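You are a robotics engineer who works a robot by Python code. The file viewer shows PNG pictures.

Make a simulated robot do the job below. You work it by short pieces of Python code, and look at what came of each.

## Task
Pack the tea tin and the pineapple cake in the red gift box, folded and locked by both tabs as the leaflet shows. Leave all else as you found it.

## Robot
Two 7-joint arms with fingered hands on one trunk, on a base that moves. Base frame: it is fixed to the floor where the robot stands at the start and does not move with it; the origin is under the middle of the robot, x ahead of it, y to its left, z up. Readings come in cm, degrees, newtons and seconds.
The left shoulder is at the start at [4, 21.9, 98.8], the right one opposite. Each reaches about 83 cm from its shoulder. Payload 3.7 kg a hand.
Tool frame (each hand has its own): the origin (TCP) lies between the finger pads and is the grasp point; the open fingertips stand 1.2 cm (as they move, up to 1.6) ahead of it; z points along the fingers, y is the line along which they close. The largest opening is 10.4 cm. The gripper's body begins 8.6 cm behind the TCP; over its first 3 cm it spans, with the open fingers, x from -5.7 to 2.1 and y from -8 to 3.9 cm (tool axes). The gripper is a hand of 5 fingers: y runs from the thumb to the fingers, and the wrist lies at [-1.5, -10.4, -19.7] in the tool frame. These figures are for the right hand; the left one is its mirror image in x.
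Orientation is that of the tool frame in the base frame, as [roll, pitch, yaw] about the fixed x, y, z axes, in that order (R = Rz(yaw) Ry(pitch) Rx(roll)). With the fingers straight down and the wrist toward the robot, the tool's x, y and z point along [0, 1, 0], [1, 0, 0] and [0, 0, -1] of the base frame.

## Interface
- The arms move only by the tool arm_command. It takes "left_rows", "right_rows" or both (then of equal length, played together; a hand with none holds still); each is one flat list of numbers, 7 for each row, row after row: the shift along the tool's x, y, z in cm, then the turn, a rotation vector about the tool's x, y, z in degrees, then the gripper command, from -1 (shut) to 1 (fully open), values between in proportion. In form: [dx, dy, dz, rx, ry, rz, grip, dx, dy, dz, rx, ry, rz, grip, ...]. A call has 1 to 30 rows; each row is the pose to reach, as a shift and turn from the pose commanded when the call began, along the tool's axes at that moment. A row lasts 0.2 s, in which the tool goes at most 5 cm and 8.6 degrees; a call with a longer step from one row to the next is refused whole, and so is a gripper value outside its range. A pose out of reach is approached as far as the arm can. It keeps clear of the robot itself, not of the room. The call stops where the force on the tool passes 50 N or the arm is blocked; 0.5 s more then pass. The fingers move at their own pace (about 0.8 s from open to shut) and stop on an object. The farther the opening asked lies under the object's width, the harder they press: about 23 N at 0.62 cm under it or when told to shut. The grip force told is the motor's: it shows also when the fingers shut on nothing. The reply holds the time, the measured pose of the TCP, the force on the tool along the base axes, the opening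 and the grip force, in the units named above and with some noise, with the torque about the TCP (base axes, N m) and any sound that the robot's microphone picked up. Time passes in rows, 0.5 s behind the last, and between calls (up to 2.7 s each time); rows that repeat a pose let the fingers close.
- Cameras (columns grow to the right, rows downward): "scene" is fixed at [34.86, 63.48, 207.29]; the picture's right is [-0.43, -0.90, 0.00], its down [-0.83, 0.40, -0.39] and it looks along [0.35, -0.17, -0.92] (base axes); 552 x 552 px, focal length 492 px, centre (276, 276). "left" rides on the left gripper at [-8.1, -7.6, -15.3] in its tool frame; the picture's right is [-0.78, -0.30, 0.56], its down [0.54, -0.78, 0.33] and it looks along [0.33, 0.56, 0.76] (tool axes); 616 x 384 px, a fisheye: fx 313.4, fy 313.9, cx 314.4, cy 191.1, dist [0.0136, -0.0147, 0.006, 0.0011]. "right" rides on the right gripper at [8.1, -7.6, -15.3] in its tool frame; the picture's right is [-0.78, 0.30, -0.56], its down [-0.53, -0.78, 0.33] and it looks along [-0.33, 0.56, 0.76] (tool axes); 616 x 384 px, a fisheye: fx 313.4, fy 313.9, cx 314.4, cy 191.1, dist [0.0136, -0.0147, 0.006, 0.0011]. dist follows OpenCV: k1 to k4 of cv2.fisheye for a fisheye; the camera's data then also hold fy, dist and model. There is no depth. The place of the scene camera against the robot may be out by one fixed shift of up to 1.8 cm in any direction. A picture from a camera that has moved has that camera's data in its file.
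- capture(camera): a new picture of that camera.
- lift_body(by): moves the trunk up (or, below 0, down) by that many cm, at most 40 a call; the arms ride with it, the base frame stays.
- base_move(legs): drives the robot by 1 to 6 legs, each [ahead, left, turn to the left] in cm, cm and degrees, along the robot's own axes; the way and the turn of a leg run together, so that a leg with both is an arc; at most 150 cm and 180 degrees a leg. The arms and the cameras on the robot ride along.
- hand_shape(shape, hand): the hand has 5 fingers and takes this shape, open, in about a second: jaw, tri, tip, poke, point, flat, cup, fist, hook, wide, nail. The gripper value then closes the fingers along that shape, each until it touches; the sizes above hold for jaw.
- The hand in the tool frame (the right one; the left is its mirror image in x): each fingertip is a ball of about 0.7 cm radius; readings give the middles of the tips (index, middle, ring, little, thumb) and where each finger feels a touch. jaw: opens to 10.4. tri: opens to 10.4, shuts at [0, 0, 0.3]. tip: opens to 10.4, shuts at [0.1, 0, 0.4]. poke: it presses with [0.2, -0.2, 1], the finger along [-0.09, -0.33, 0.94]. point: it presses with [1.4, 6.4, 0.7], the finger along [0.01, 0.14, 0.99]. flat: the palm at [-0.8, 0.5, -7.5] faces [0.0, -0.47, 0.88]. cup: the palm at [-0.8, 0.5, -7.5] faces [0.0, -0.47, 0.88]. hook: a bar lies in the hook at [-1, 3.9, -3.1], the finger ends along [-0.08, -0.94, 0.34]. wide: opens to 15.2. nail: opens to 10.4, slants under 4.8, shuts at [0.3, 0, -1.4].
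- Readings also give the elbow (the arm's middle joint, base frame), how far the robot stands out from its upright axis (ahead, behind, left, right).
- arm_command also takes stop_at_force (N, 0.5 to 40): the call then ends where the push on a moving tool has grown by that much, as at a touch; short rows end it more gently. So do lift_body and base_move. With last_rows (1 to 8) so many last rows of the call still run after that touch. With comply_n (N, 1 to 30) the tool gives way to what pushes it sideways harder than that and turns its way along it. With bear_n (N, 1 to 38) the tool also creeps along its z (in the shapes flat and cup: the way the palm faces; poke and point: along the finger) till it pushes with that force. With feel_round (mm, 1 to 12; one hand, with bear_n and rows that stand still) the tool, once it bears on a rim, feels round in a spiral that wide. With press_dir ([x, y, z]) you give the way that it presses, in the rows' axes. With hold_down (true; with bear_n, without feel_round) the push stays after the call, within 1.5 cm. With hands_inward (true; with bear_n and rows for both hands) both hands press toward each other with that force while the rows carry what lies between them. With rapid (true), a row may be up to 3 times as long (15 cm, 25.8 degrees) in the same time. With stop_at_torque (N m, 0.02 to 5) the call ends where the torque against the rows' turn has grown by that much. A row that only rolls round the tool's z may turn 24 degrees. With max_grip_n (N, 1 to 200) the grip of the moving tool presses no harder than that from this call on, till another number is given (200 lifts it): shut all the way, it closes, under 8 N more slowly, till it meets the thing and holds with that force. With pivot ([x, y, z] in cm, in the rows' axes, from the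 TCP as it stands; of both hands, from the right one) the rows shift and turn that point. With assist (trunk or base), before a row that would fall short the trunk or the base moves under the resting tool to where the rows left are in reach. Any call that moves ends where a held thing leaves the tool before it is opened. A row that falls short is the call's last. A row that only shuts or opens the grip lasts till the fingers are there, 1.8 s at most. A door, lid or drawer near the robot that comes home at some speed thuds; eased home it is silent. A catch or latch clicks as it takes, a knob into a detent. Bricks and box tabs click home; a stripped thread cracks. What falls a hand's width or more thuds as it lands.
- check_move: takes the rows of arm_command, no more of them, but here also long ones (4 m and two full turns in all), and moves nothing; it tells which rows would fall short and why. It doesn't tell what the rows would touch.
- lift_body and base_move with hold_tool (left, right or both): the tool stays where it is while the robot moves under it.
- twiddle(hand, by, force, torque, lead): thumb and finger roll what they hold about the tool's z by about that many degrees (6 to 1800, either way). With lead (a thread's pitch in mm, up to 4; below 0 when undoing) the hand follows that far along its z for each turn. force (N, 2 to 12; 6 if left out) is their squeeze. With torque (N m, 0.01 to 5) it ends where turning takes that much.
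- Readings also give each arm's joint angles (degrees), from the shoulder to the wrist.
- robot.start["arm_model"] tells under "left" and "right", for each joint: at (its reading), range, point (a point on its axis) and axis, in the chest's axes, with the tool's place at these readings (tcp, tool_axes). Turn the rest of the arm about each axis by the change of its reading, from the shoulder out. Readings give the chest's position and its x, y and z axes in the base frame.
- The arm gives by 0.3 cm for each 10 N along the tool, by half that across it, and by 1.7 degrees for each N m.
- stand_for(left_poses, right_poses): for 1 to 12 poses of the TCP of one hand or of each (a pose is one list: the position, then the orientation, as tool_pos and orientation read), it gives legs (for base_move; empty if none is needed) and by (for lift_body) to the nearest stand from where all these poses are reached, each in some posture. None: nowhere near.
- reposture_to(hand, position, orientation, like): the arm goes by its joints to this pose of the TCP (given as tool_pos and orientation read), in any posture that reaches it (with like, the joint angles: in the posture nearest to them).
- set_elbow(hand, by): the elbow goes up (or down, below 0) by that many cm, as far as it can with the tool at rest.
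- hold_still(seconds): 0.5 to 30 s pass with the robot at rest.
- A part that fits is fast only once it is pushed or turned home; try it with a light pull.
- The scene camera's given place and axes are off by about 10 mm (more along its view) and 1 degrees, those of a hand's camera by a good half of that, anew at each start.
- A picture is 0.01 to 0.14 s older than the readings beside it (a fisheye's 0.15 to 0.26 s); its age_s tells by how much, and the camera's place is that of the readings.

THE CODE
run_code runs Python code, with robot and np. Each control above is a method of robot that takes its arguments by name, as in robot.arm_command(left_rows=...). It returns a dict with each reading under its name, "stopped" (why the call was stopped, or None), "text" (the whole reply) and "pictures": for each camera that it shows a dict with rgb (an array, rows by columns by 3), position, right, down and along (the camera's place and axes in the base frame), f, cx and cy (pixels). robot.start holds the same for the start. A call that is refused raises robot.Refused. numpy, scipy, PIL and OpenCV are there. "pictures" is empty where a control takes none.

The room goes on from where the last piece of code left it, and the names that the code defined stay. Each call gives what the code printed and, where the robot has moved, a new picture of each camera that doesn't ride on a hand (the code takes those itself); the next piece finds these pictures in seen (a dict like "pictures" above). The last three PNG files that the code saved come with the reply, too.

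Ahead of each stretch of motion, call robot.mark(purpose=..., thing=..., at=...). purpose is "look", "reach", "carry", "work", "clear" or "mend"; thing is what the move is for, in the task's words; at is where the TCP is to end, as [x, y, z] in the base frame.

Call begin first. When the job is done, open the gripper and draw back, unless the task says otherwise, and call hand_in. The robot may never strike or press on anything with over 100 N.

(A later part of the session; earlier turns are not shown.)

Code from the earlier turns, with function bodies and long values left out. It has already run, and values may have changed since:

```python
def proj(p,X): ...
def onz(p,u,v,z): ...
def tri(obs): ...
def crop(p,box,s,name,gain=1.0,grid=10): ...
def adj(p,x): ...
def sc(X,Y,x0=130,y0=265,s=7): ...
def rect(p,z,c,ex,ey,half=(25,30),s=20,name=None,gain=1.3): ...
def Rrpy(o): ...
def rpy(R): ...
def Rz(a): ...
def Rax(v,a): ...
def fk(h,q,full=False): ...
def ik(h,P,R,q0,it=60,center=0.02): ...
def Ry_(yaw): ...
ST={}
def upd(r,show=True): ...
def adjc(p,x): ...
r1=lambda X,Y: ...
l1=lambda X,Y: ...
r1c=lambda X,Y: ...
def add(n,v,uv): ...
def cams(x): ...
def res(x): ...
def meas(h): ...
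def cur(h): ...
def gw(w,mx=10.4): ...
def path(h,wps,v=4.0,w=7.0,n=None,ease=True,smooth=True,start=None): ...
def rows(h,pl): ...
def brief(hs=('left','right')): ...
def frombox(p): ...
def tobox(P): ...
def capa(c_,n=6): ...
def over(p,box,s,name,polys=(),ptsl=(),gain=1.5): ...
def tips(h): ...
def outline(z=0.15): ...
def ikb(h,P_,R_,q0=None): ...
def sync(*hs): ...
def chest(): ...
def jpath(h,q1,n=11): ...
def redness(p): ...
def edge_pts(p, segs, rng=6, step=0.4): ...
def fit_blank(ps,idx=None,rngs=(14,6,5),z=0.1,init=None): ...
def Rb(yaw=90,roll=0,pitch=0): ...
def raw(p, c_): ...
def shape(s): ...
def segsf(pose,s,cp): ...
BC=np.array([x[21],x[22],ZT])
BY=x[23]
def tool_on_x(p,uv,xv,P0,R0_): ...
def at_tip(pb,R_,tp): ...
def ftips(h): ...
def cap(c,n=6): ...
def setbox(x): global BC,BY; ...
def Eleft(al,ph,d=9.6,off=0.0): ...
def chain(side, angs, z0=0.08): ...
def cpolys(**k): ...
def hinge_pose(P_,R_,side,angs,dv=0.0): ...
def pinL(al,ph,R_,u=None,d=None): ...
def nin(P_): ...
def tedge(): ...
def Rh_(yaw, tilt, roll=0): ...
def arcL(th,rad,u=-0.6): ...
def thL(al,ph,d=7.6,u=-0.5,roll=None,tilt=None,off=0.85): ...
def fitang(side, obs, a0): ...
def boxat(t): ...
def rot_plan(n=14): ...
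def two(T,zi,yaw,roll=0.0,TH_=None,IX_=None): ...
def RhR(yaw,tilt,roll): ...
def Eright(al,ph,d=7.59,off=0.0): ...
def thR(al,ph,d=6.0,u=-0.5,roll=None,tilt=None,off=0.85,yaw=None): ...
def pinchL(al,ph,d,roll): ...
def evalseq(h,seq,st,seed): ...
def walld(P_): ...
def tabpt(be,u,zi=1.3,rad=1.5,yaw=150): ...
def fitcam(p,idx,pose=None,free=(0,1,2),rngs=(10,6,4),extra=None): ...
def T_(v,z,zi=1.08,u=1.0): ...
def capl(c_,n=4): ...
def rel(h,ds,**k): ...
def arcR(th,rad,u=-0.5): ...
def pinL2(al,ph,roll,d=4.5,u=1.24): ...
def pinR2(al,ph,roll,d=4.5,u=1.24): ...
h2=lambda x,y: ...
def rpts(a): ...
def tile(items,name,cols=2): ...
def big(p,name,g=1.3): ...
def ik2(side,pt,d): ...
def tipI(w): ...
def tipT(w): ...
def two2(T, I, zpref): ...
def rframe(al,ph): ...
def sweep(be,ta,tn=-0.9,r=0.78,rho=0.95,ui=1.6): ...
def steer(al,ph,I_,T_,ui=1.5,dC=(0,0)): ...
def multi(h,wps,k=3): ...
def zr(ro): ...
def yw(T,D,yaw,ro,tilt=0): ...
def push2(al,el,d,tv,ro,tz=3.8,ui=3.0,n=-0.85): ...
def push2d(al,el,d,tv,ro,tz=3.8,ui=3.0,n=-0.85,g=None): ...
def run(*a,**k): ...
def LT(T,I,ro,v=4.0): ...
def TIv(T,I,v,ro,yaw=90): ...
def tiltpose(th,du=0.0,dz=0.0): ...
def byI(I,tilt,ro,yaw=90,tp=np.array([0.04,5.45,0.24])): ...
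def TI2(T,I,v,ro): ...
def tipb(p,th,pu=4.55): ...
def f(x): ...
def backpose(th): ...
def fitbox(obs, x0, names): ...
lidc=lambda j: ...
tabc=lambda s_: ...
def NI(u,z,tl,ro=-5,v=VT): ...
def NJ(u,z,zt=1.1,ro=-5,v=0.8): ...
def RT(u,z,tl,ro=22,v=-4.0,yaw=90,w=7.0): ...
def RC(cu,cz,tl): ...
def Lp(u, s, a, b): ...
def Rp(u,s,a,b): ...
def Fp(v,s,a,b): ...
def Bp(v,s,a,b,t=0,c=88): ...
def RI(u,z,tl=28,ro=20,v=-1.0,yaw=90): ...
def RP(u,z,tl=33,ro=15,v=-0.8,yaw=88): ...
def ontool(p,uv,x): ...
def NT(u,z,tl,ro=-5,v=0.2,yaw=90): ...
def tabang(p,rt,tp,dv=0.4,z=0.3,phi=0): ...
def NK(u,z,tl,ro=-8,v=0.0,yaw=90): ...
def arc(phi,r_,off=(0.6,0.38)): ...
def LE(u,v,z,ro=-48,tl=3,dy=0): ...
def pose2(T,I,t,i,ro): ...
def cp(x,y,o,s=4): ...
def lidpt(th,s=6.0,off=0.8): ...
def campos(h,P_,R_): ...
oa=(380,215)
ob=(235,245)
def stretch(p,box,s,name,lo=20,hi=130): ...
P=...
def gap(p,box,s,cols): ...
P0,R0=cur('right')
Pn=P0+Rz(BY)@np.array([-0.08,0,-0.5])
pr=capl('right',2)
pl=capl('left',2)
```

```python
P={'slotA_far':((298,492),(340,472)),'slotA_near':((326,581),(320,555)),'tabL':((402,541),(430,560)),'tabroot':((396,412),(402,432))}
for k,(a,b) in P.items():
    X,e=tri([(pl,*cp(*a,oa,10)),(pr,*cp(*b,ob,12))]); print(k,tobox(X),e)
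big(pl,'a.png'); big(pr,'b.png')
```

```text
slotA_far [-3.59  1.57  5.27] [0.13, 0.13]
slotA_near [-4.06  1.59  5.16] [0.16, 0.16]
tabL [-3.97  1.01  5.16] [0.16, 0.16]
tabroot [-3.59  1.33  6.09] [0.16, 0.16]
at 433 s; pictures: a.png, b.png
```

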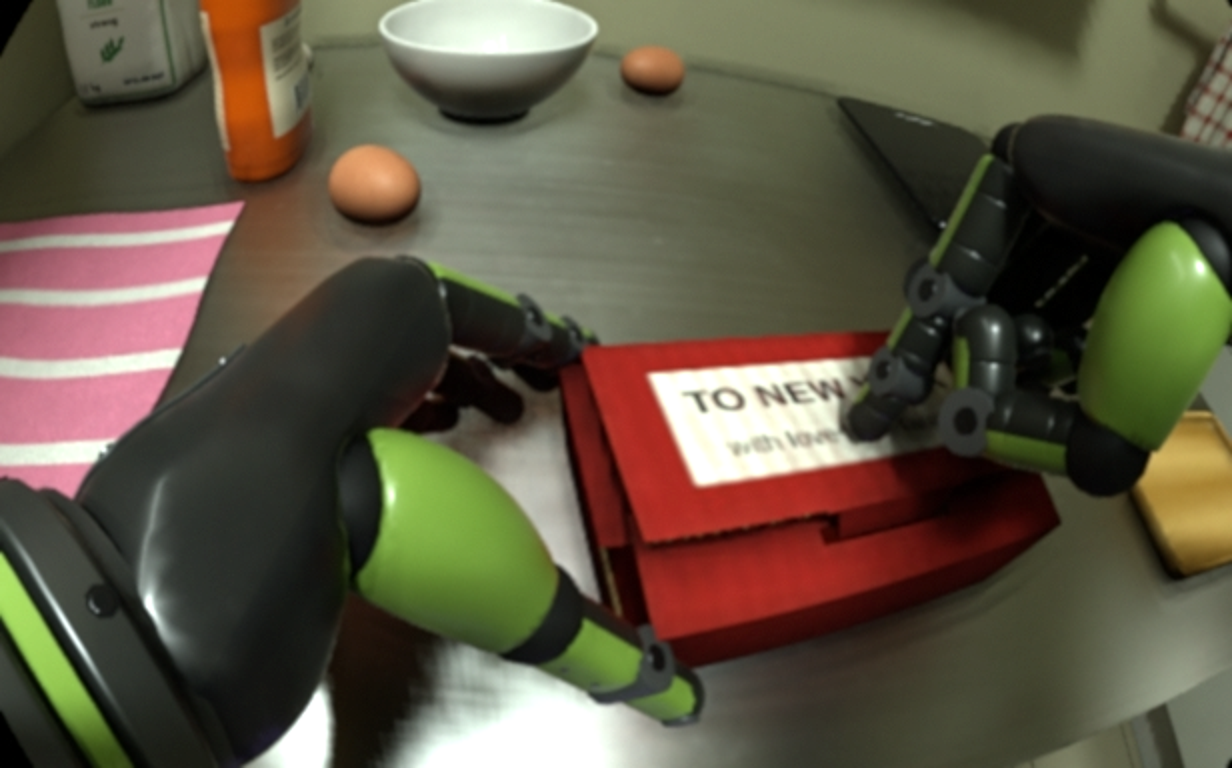

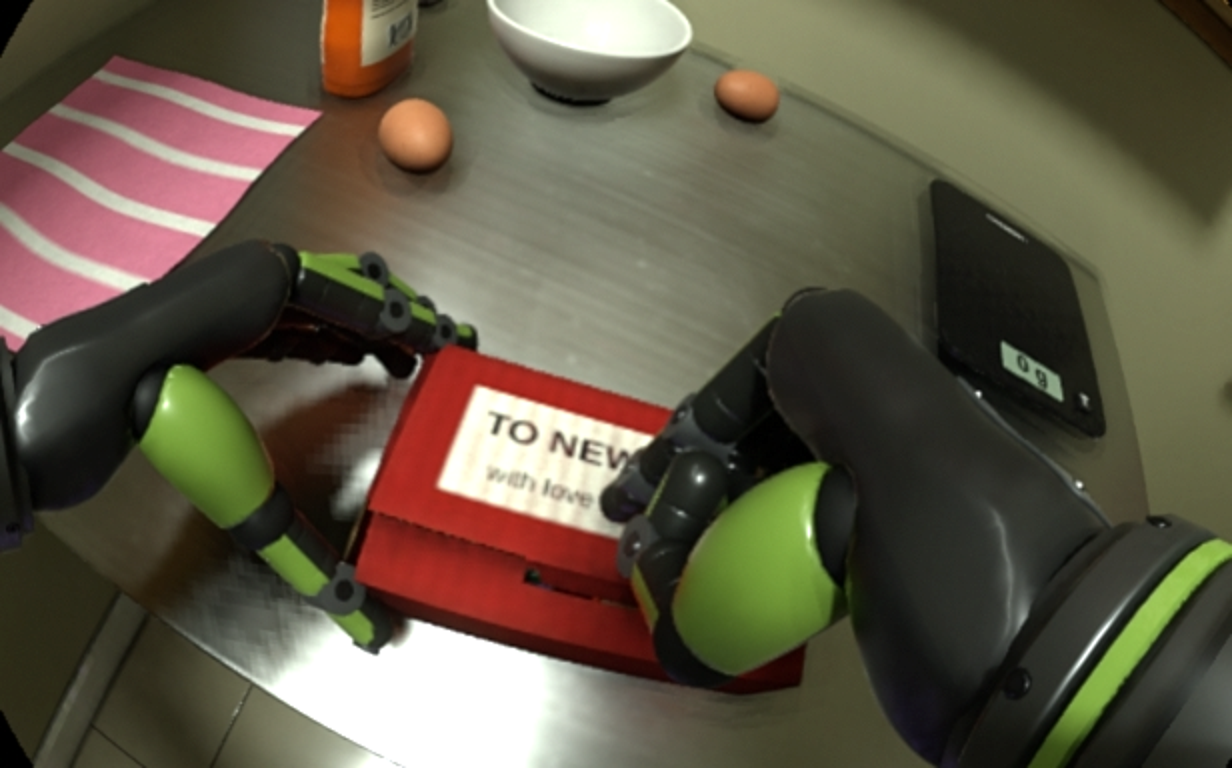

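```python
pl=capl('left',6); pr=capl('right',6)
P={'slotA_far':((298,492),(340,472)),'slotA_near':((326,581),(320,555)),'tabL':((402,541),(430,560)),'tabroot':((396,412),(402,432))}
for k,(a,b) in P.items():
    X,e=tri([(pl,*cp(*a,oa,10)),(pr,*cp(*b,ob,12))]); print(k,tobox(X),e)
tile([(pl,(280,160,350,230),8,2.0),(pl,(280,245,350,335),6,2.2),(pl,(480,215,550,300),6,3.0),(pr,(165,160,240,310),4,2.0),(pr,(350,295,420,365),8,2.5),(pl,(395,240,490,290),6,4.0)],'a.png',3)
```

```text
slotA_far [-3.59  1.57  5.27] [0.13, 0.13]
slotA_near [-4.06  1.59  5.16] [0.16, 0.16]
tabL [-3.97  1.01  5.16] [0.16, 0.16]
tabroot [-3.59  1.33  6.09] [0.16, 0.16]
at 433 s; pictures: t.png, a.png
```

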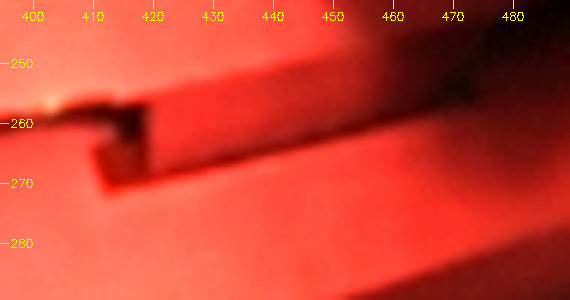

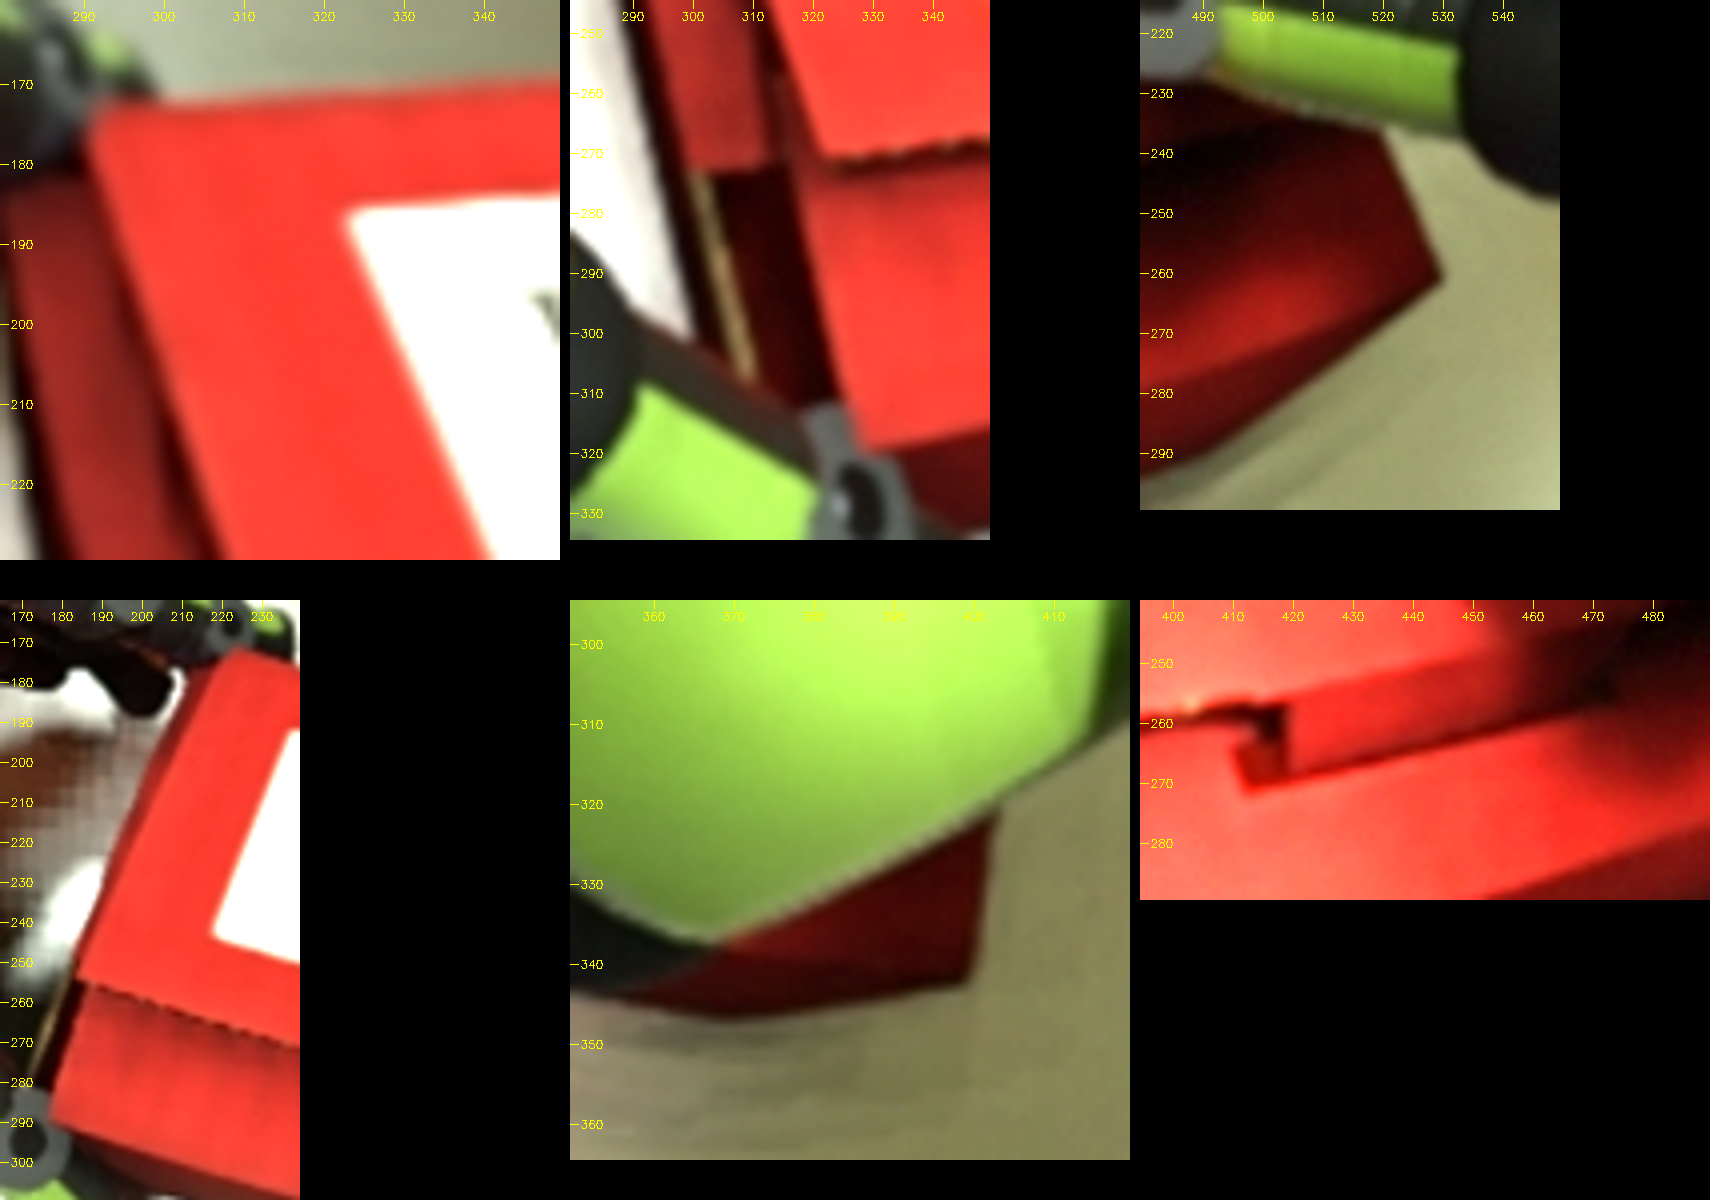

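```python
P={'ridgeR':((530.3,261.2),(399.3,342.2)),'hingeL':((290.2,172.3),(222,171)),'lidL':((321.5,271.5),(183.3,253.5)),'ridgeL':((327,319.5),(176.3,288.5)),'labelA':((322.5,185.8),(237,191.5)),'flapFL':((300.5,273),(182,254))}
for k,(a,b) in P.items():
    X,e=tri([(pl,*a),(pr,*b)]); print(k,tobox(X),e)
```

```text
ridgeR [-6.29 -8.29  4.86] [0.17, 0.17]
hingeL [4.21 6.12 5.25] [0.19, 0.19]
lidL [-3.15  6.79  6.29] [0.16, 0.16]
ridgeL [-5.1   6.92  4.99] [0.14, 0.14]
labelA [2.59 4.57 5.47] [0.19, 0.19]
flapFL [-2.43  7.29  4.59] [0.02, 0.02]
at 433 s; pictures: none, as the robot has not moved
```

```python
P0,R0=cur('right'); Pn=P0+Rz(BY)@np.array([-0.0,0,-0.85])
robot.mark(purpose='work',thing='lid tab into the slot',at=list(map(float,Pn)))
r=run(right=path('right',[(Pn,R0,-1.0)],n=5,ease=False))
brief(['left']); ftips('left'); ftips('right')
pl=capl('left',1); pr=capl('right',2); pl=capl('left',2)
crop(pl,(380,215,490,285),10,'a.png',2.2); crop(pr,(235,245,330,315),12,'b.png',2.0); big(pl,'c.png')
```

```text
t 434.0 stopped None {'heard': 'click'}
right pos [65.39 59.51 88.43] box [-1.61 -1.16  6.53] rpy [176.9, -21.4, 73.9] F [2.6, 0.0, 3.5] w 0.0 gf 0.1 q [ 100.    9.  -87.   91. -115.   65.  -94.] el [ 34.  32. 103.]
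    right_touch [[-0.46, 0.69, 1.0], None, None, None, None]
!!!  heard: click
left pos [67.74 66.94 85.5 ] box [0.03 6.46 3.6 ] rpy [175.1, 46.1, 80.8] F [-2.3, 0.6, 1.0] w 9.76 gf 0.5 q [ 54.  76. -51. 128.  53. -48.  97.] el [ 49. 111.  94.]
    left_touch [[-0.54, 4.75, -0.75], None, None, None, [-0.37, -4.33, -1.62]]
left index [5.74 5.78 4.2 ] thumb [-5.9   6.35  3.15] tool [-0.64, 5.74, 0.29] [-0.02, -5.95, 0.17]
  touch [array([4.72, 6.6 , 4.79]), None, None, None, array([-4.37,  7.39,  4.73])]
right index [-1.19 -0.9   6.3 ] thumb [-2.25 -2.   10.52] tool [0.23, 0.34, 0.36] [0.58, -0.26, -4.08]
  touch [array([-0.89, -1.38,  5.47]), None, None, None, None]
at 434 s; pictures: scene, a.png, b.png, c.png
```

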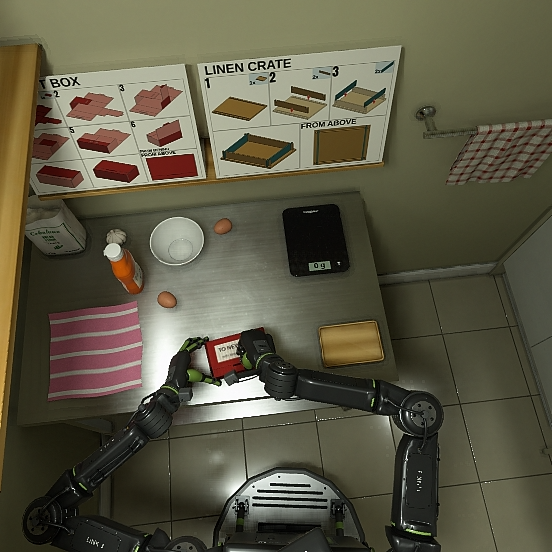

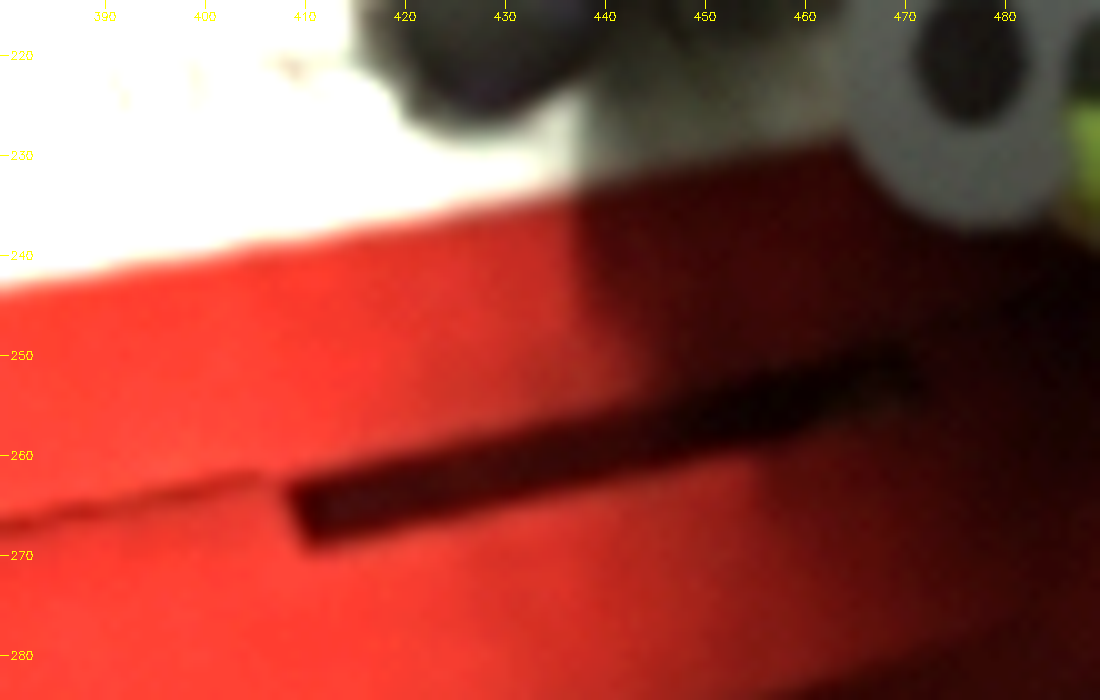

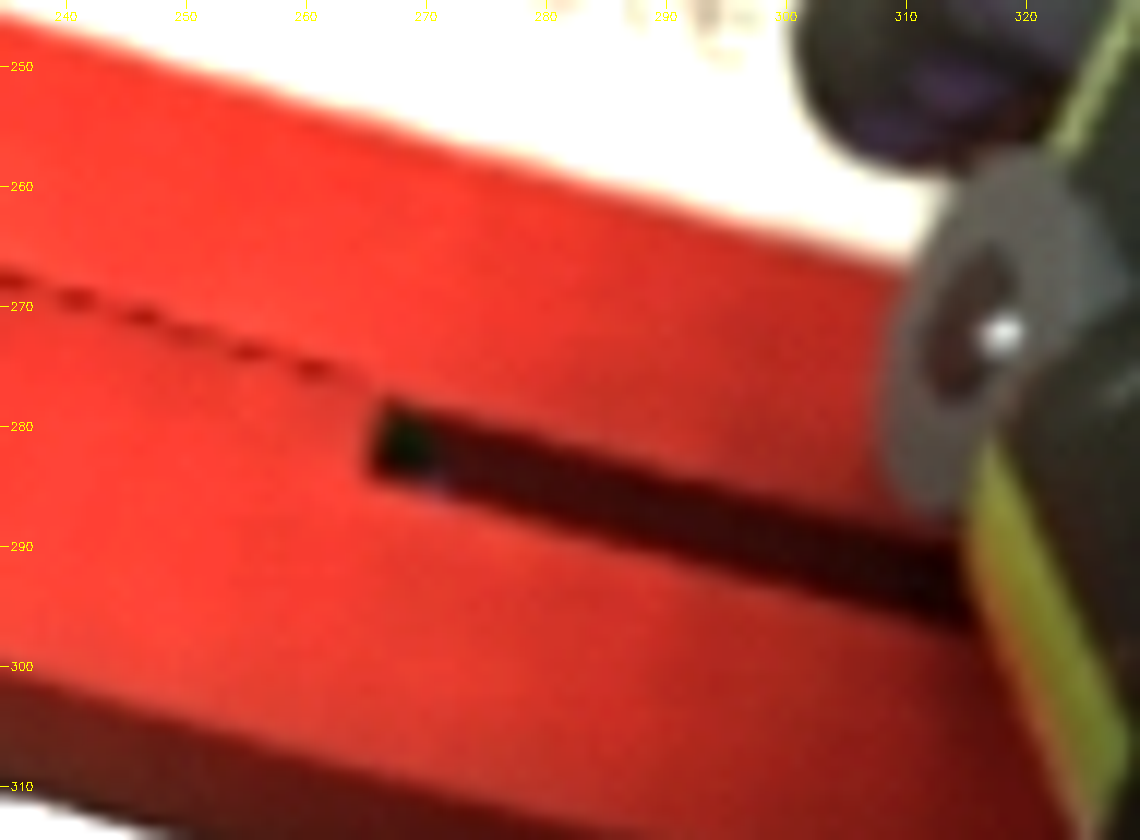

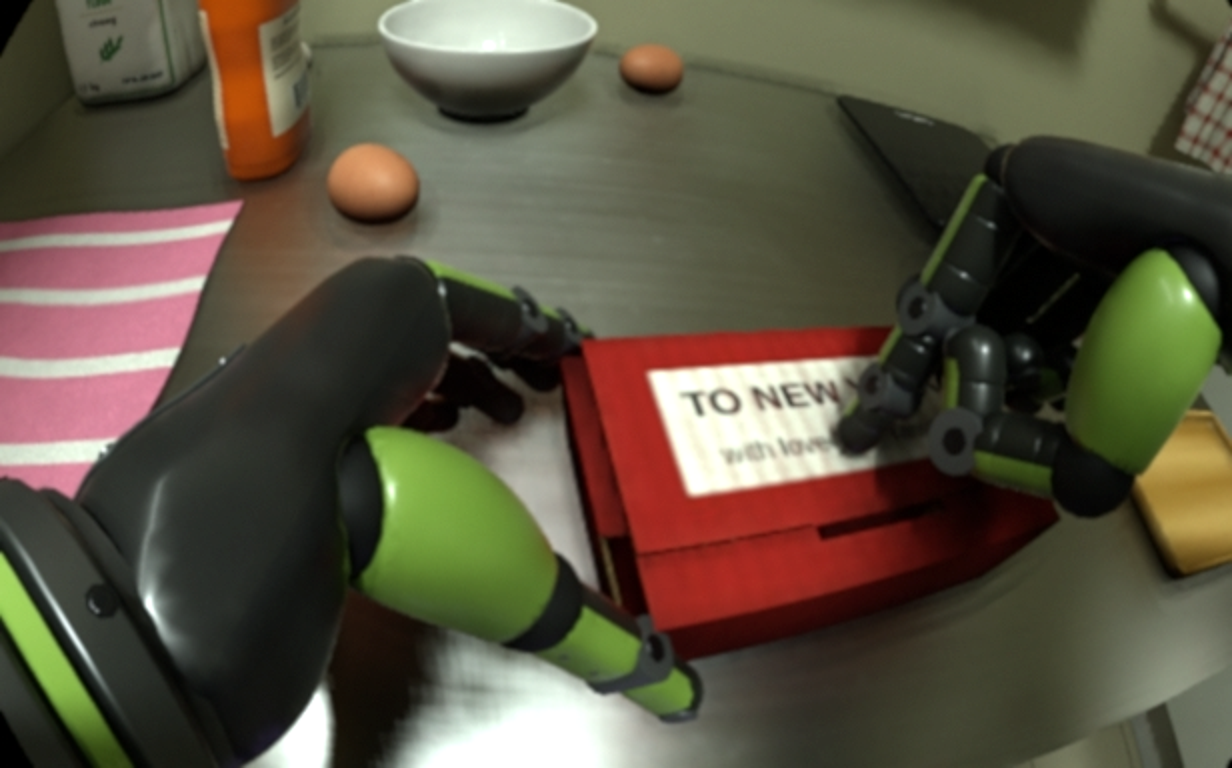

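```python
pl=capl('left',6); pr=capl('right',6)
big(pr,'b.png')
tile([(pl,(270,155,340,225),8,2.0),(pl,(280,245,350,335),6,2.2),(pl,(470,225,540,310),6,3.0),(pr,(160,150,240,300),4,2.0),(pr,(350,295,420,365),8,2.5),(pl,(395,240,490,290),6,4.0)],'a.png',3)
```

```text
at 434 s; pictures: b.png, t.png, a.png
```

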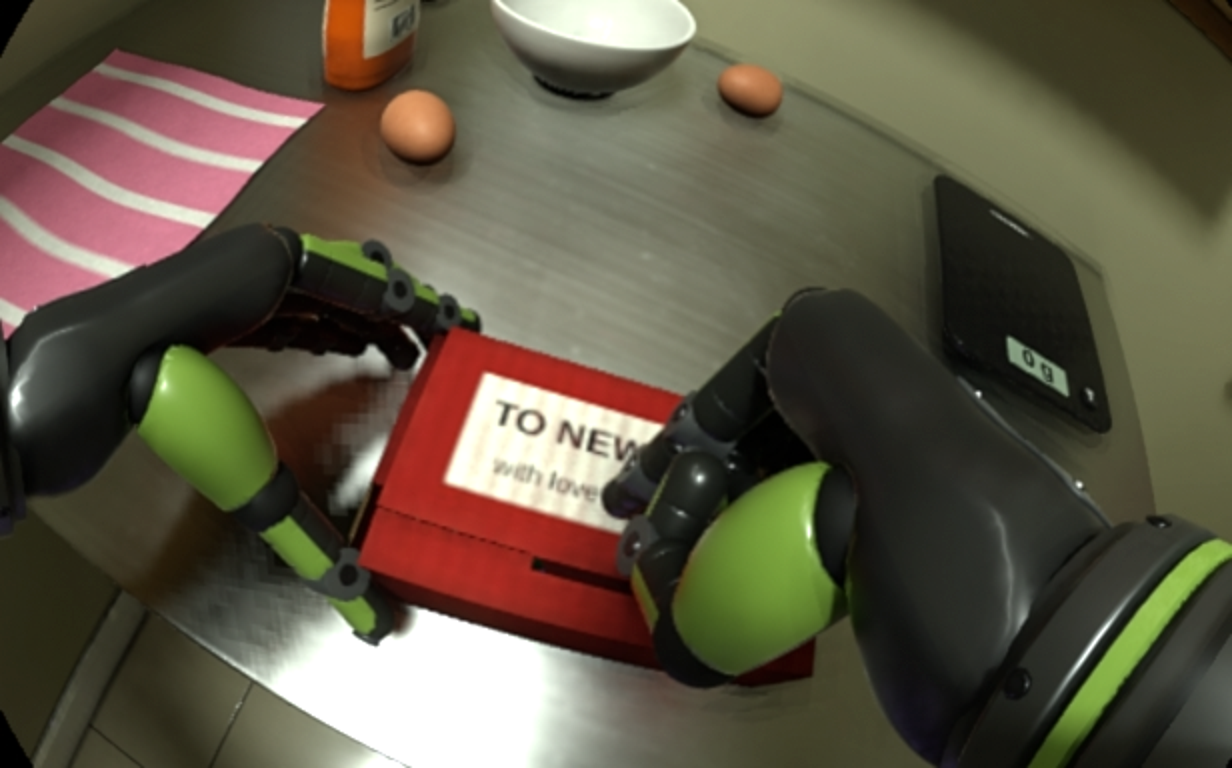

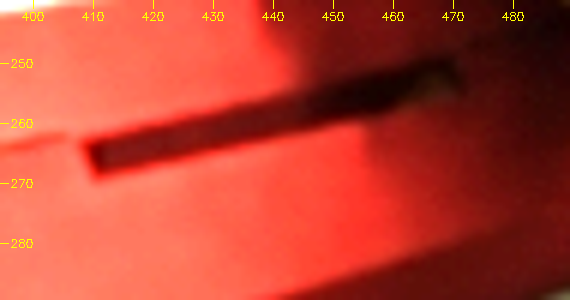

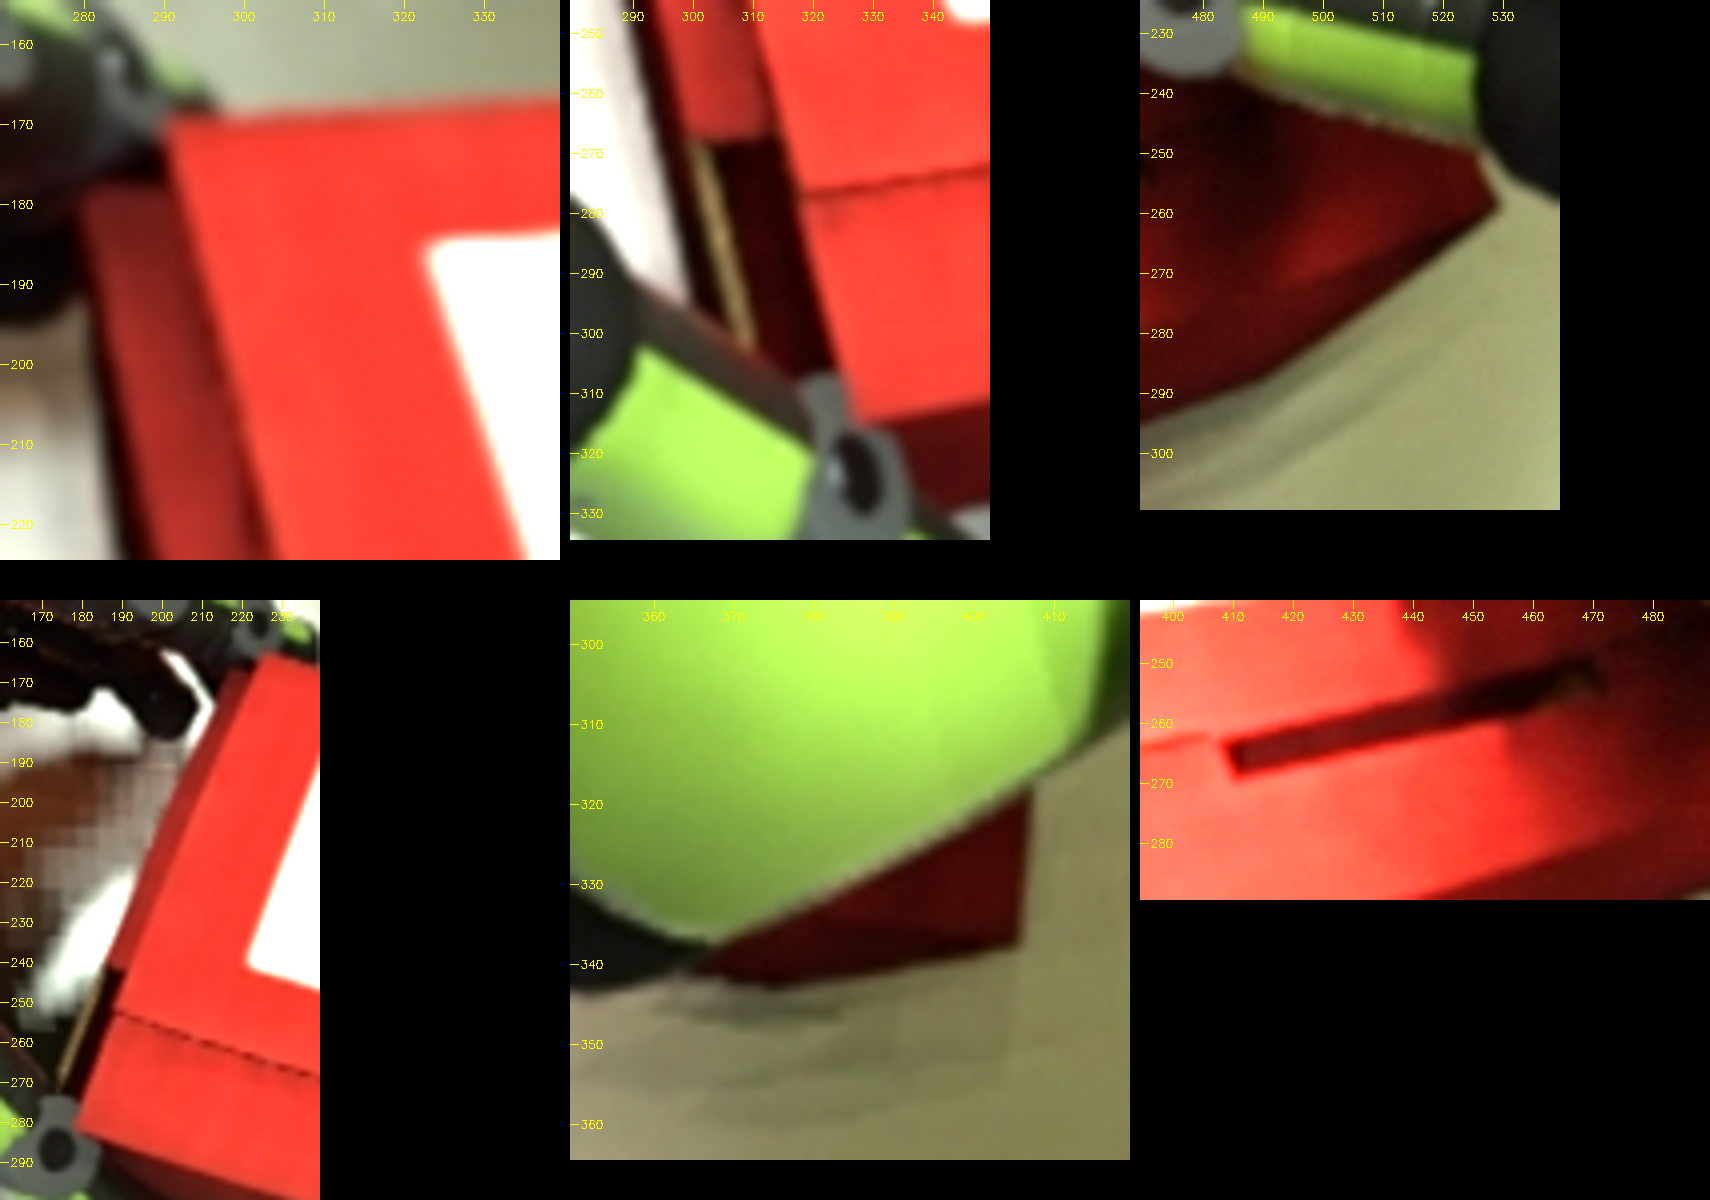

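```python
P={'ridgeR':((530,259.5),(405.8,337.8)),'hingeL':((289.7,168.8),(225,162)),'lidL':((317.8,277),(188,252)),'ridgeL':((326.5,315),(178.3,281.5)),'flapFL':((299.5,267.5),(186,240.5)),'flapBL':((278.8,177.5),(217.5,166.5))}
Q={}
for k,(a,b) in P.items():
    X,e=tri([(pl,*a),(pr,*b)]); Q[k]=X; print(k,tobox(X),e)
d=Q['ridgeL']-Q['ridgeR']; y1=np.degrees(np.arctan2(-d[0],d[1])); d=Q['hingeL']-Q['ridgeL']; y2=np.degrees(np.arctan2(d[1],d[0])); print(y1,y2,np.linalg.norm(d[:2]))
c=(Q['ridgeR']+Q['hingeL'])/2; setbox([c[0],c[1],(2*y1+y2)/3]); print(BC,BY)
for k in Q: print(k,tobox(Q[k]))
ftips('left'); ftips('right')
PL,RL=meas('left'); print('left tcp',tobox(PL),(Rz(-BY)@RL).round(2))
IXS=np.array([-0.6,0.7,0.4])
def LP(v,z=3.95,u=1.2,R_=None):
    R_=RL2 if R_ is None else R_
    return (frombox([u,v,z])-R_@IXS,R_)
RL2=cur('left')[1]
for v in (9.6,8.8,7.4):
    w=LP(v); k=ikb('left',*w); print(v,tobox(w[0]),k,walld(k[3]))
print(walld(np.array(ST['left_elbow'])))
```

```text
ridgeR [-6.14 -8.21  5.  ] [0.17, 0.17]
hingeL [4.46 6.13 5.4 ] [0.2, 0.2]
lidL [-2.93  6.73  5.33] [0.16, 0.16]
ridgeL [-4.85  6.89  5.07] [0.14, 0.14]
flapFL [-1.88  7.25  4.57] [0.14, 0.14]
flapBL [4.54 6.73 4.58] [0.16, 0.16]
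-10.2887095247351 -10.101731604306948 9.338217060542965
[66.16 59.56 81.9 ] -10.22638355125905
ridgeR [-4.68 -7.59  5.  ]
hingeL [4.68 7.59 5.4 ]
lidL [-2.73  7.57  5.33]
ridgeL [-4.66  7.57  5.07]
flapFL [-1.73  8.17  4.57]
flapBL [4.71 8.19 4.58]
left index [5.99 7.35 4.2 ] thumb [-5.66  6.93  3.15] tool [-0.64, 5.74, 0.29] [-0.02, -5.95, 0.17]
  touch [array([4.9 , 8.08, 4.79]), None, None, None, array([-4.22,  8.1 ,  4.73])]
right index [-0.36  0.11  6.3 ] thumb [-1.33 -1.07 10.52] tool [0.23, 0.34, 0.36] [0.58, -0.26, -4.08]
  touch [array([-0.02, -0.34,  5.47]), None, None, None, None]
left tcp [0.24 7.54 3.6 ] [[-0.01  1.    0.1 ]
 [ 0.69  0.08 -0.72]
 [-0.72  0.06 -0.69]]
9.6 [ 0.45 10.24  3.76] (array([ 50.,  82., -48., 127.,  59., -43.,  92.]), np.float64(0.0), 17, array([ 47., 113.,  95.])) 15.287699999999996
8.8 [0.45 9.44 3.76] (array([ 50.,  80., -47., 127.,  57., -45.,  93.]), np.float64(0.0), 17, array([ 48., 112.,  94.])) 15.894699999999997
7.4 [0.45 8.04 3.76] (array([ 51.,  77., -47., 127.,  55., -48.,  95.]), np.float64(0.0), 17, array([ 49., 111.,  93.])) 16.501699999999996
16.398479999999992
at 434 s; pictures: none, as the robot has not moved
```

```python
P0,R0=cur('left'); Pr,Rr=cur('right'); print(tobox(P0),tobox(meas('left')[0]))
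RL2=Rz(-3.0)@R0
wA=LP(9.7,4.0,0.6); 
mid=(P0+Rz(BY)@np.array([0.0,0.5,0.05]),R0,gw(11.6,15.2))
L=[mid,((mid[0]+wA[0])/2+Rz(BY)@np.array([0.15,0,0]),Rz(-1.2)@R0,gw(11.6,15.2)),(wA[0]+Rz(BY)@np.array([0.1,-0.25,0]),Rz(-2.6)@R0,gw(11.0,15.2)),(wA[0],RL2,gw(7,15.2)),(wA[0],RL2,-1.0)]
Prn=Pr+Rz(BY)@np.array([0.25,0,-0.28])
Rr_=path('right',[(Prn,Rr,-1.0)],n=2,ease=False)
robot.mark(purpose='reach',thing='left wall of the gift box',at=list(map(float,wA[0])))
r=run(left=L,right=Rr_,max_grip_n=15)
ftips('left'); ftips('right'); print([tobox(t) for t in tips('left')])
pl=capl('left',1); pr=capl('right',3); pl=capl('left',3); big(pl,'a.png'); big(pr,'b.png')
```

```text
[0.46 7.53 3.89] [0.24 7.54 3.6 ]
t 438.2 stopped None {}
left pos [67.68 69.77 85.3 ] box [-0.32 10.32  3.4 ] rpy [175.3, 46.1, 78.6] F [0.1, 0.4, -0.4] w 0.0 gf 5.7 q [ 52.  84. -51. 127.  61. -39.  89.] el [ 47. 113.  96.]
right pos [65.52 59.54 88.3 ] box [-0.63 -0.13  6.4 ] rpy [176.9, -21.6, 74.1] F [-3.3, -1.7, 8.7] w 0.0 gf 0.0 q [ 100.    9.  -87.   91. -115.   64.  -95.] el [ 34.  32. 103.]
    right_touch [[-0.33, 0.59, 1.04], None, None, None, None]
left index [0.1  9.67 3.64] thumb [-0.92 10.07  3.12] tool [-0.62, 0.41, 0.33] [0.02, -0.62, 0.33]
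right index [-0.29  0.16  6.13] thumb [-1.2  -1.04 10.39] tool [0.2, 0.29, 0.39] [0.58, -0.26, -4.08]
  touch [array([ 0.02, -0.13,  5.34]), None, None, None, None]
[array([0.1 , 9.67, 3.64]), array([ 0.06, 10.79,  2.37]), array([ 0.12, 12.2 ,  1.44]), array([ 3.95, 14.39,  1.37]), array([-0.92, 10.07,  3.12])]
at 438 s; pictures: scene, a.png, b.png
```

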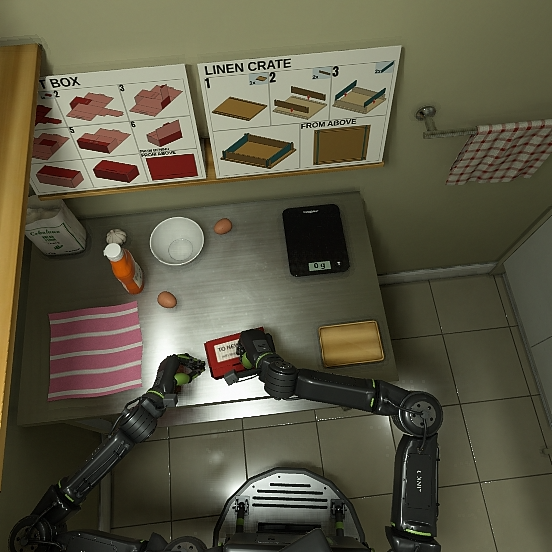

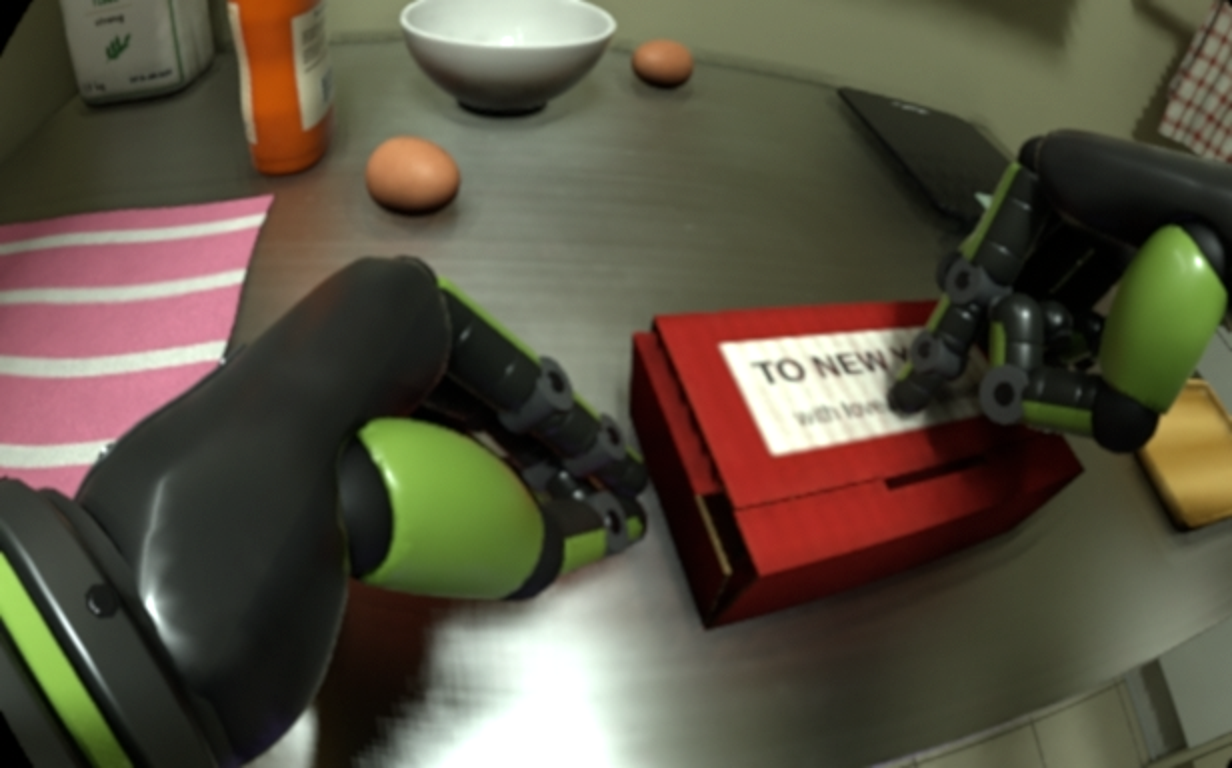

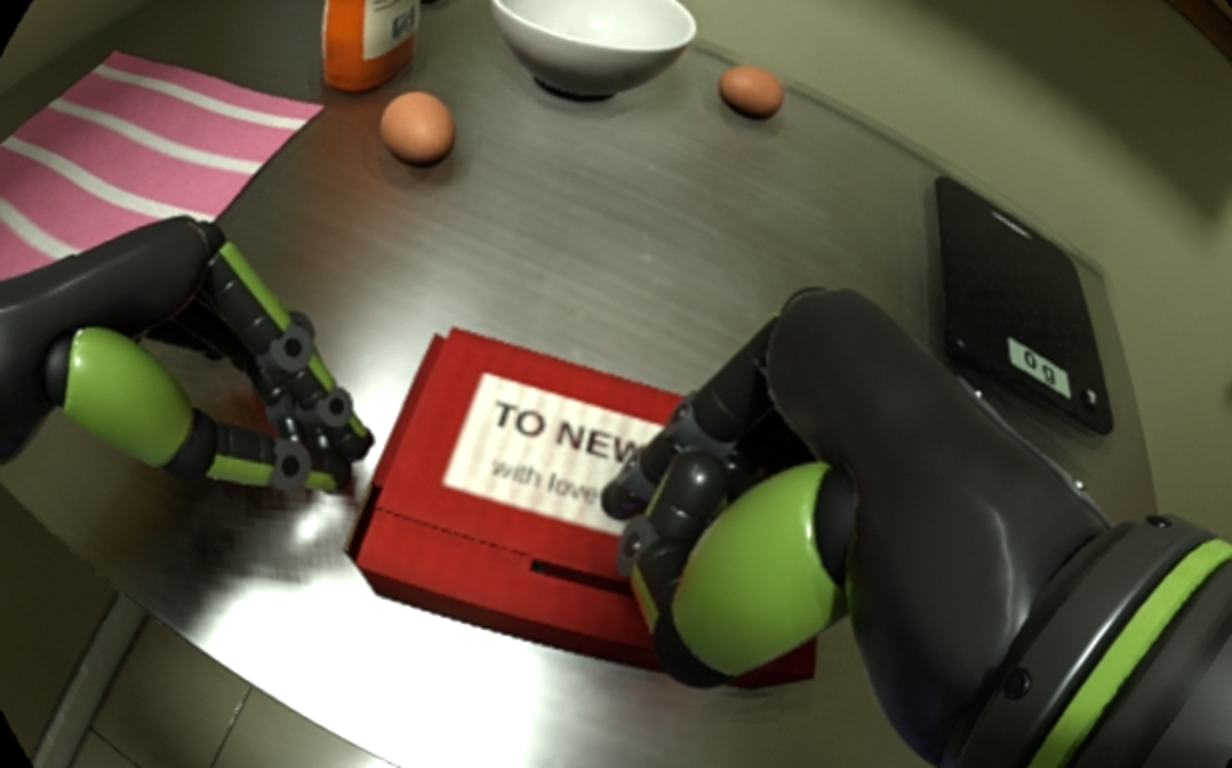

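```python
P0,R0=cur('left'); print(tobox(P0))
d=lambda u,v,z:P0+Rz(BY)@np.array([u,v,z])
L=[(d(0.1,-0.5,0.2),R0,-1.0),(d(0.15,-0.9,0.3),R0,-1.0)]+[(d(0.15,-0.9-k*0.23,0.3),R0,-1.0) for k in range(1,6)]
robot.mark(purpose='work',thing='left wall of the gift box',at=list(map(float,L[-1][0])))
r=run(left=L)
brief(['right']); ftips('left'); ftips('right')
pl=capl('left',1); pr=capl('right',3); pl=capl('left',3); big(pl,'a.png',1.6); big(pr,'b.png')
```

```text
[-0.11 10.38  3.81]
t 440.3 stopped None {}
left pos [67.56 67.99 85.81] box [-0.12  8.54  3.91] rpy [175.2, 46.1, 78.2] F [1.5, 6.6, 1.2] w 0.0 gf 14.6 q [ 54.  79. -50. 127.  59. -44.  91.] el [ 48. 112.  94.]
right pos [65.66 59.51 88.5 ] box [-0.49 -0.14  6.6 ] rpy [176.6, -21.4, 74.0] F [-1.6, -2.0, 7.3] w 0.0 gf 0.1 q [ 100.    9.  -87.   91. -115.   65.  -95.] el [ 34.  32. 103.]
    right_touch [[-0.41, 0.74, 0.96], None, None, None, None]
left index [0.24 7.8  4.15] thumb [-0.44  8.57  3.69] tool [-0.68, 0.35, 0.39] [0.17, -0.33, 0.11]
right index [0.04 0.14 6.27] thumb [-1.08 -1.02 10.59] tool [0.18, 0.47, 0.46] [0.58, -0.26, -4.08]
  touch [array([ 0.3 , -0.27,  5.6 ]), None, None, None, None]
at 440 s; pictures: scene, a.png, b.png
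```

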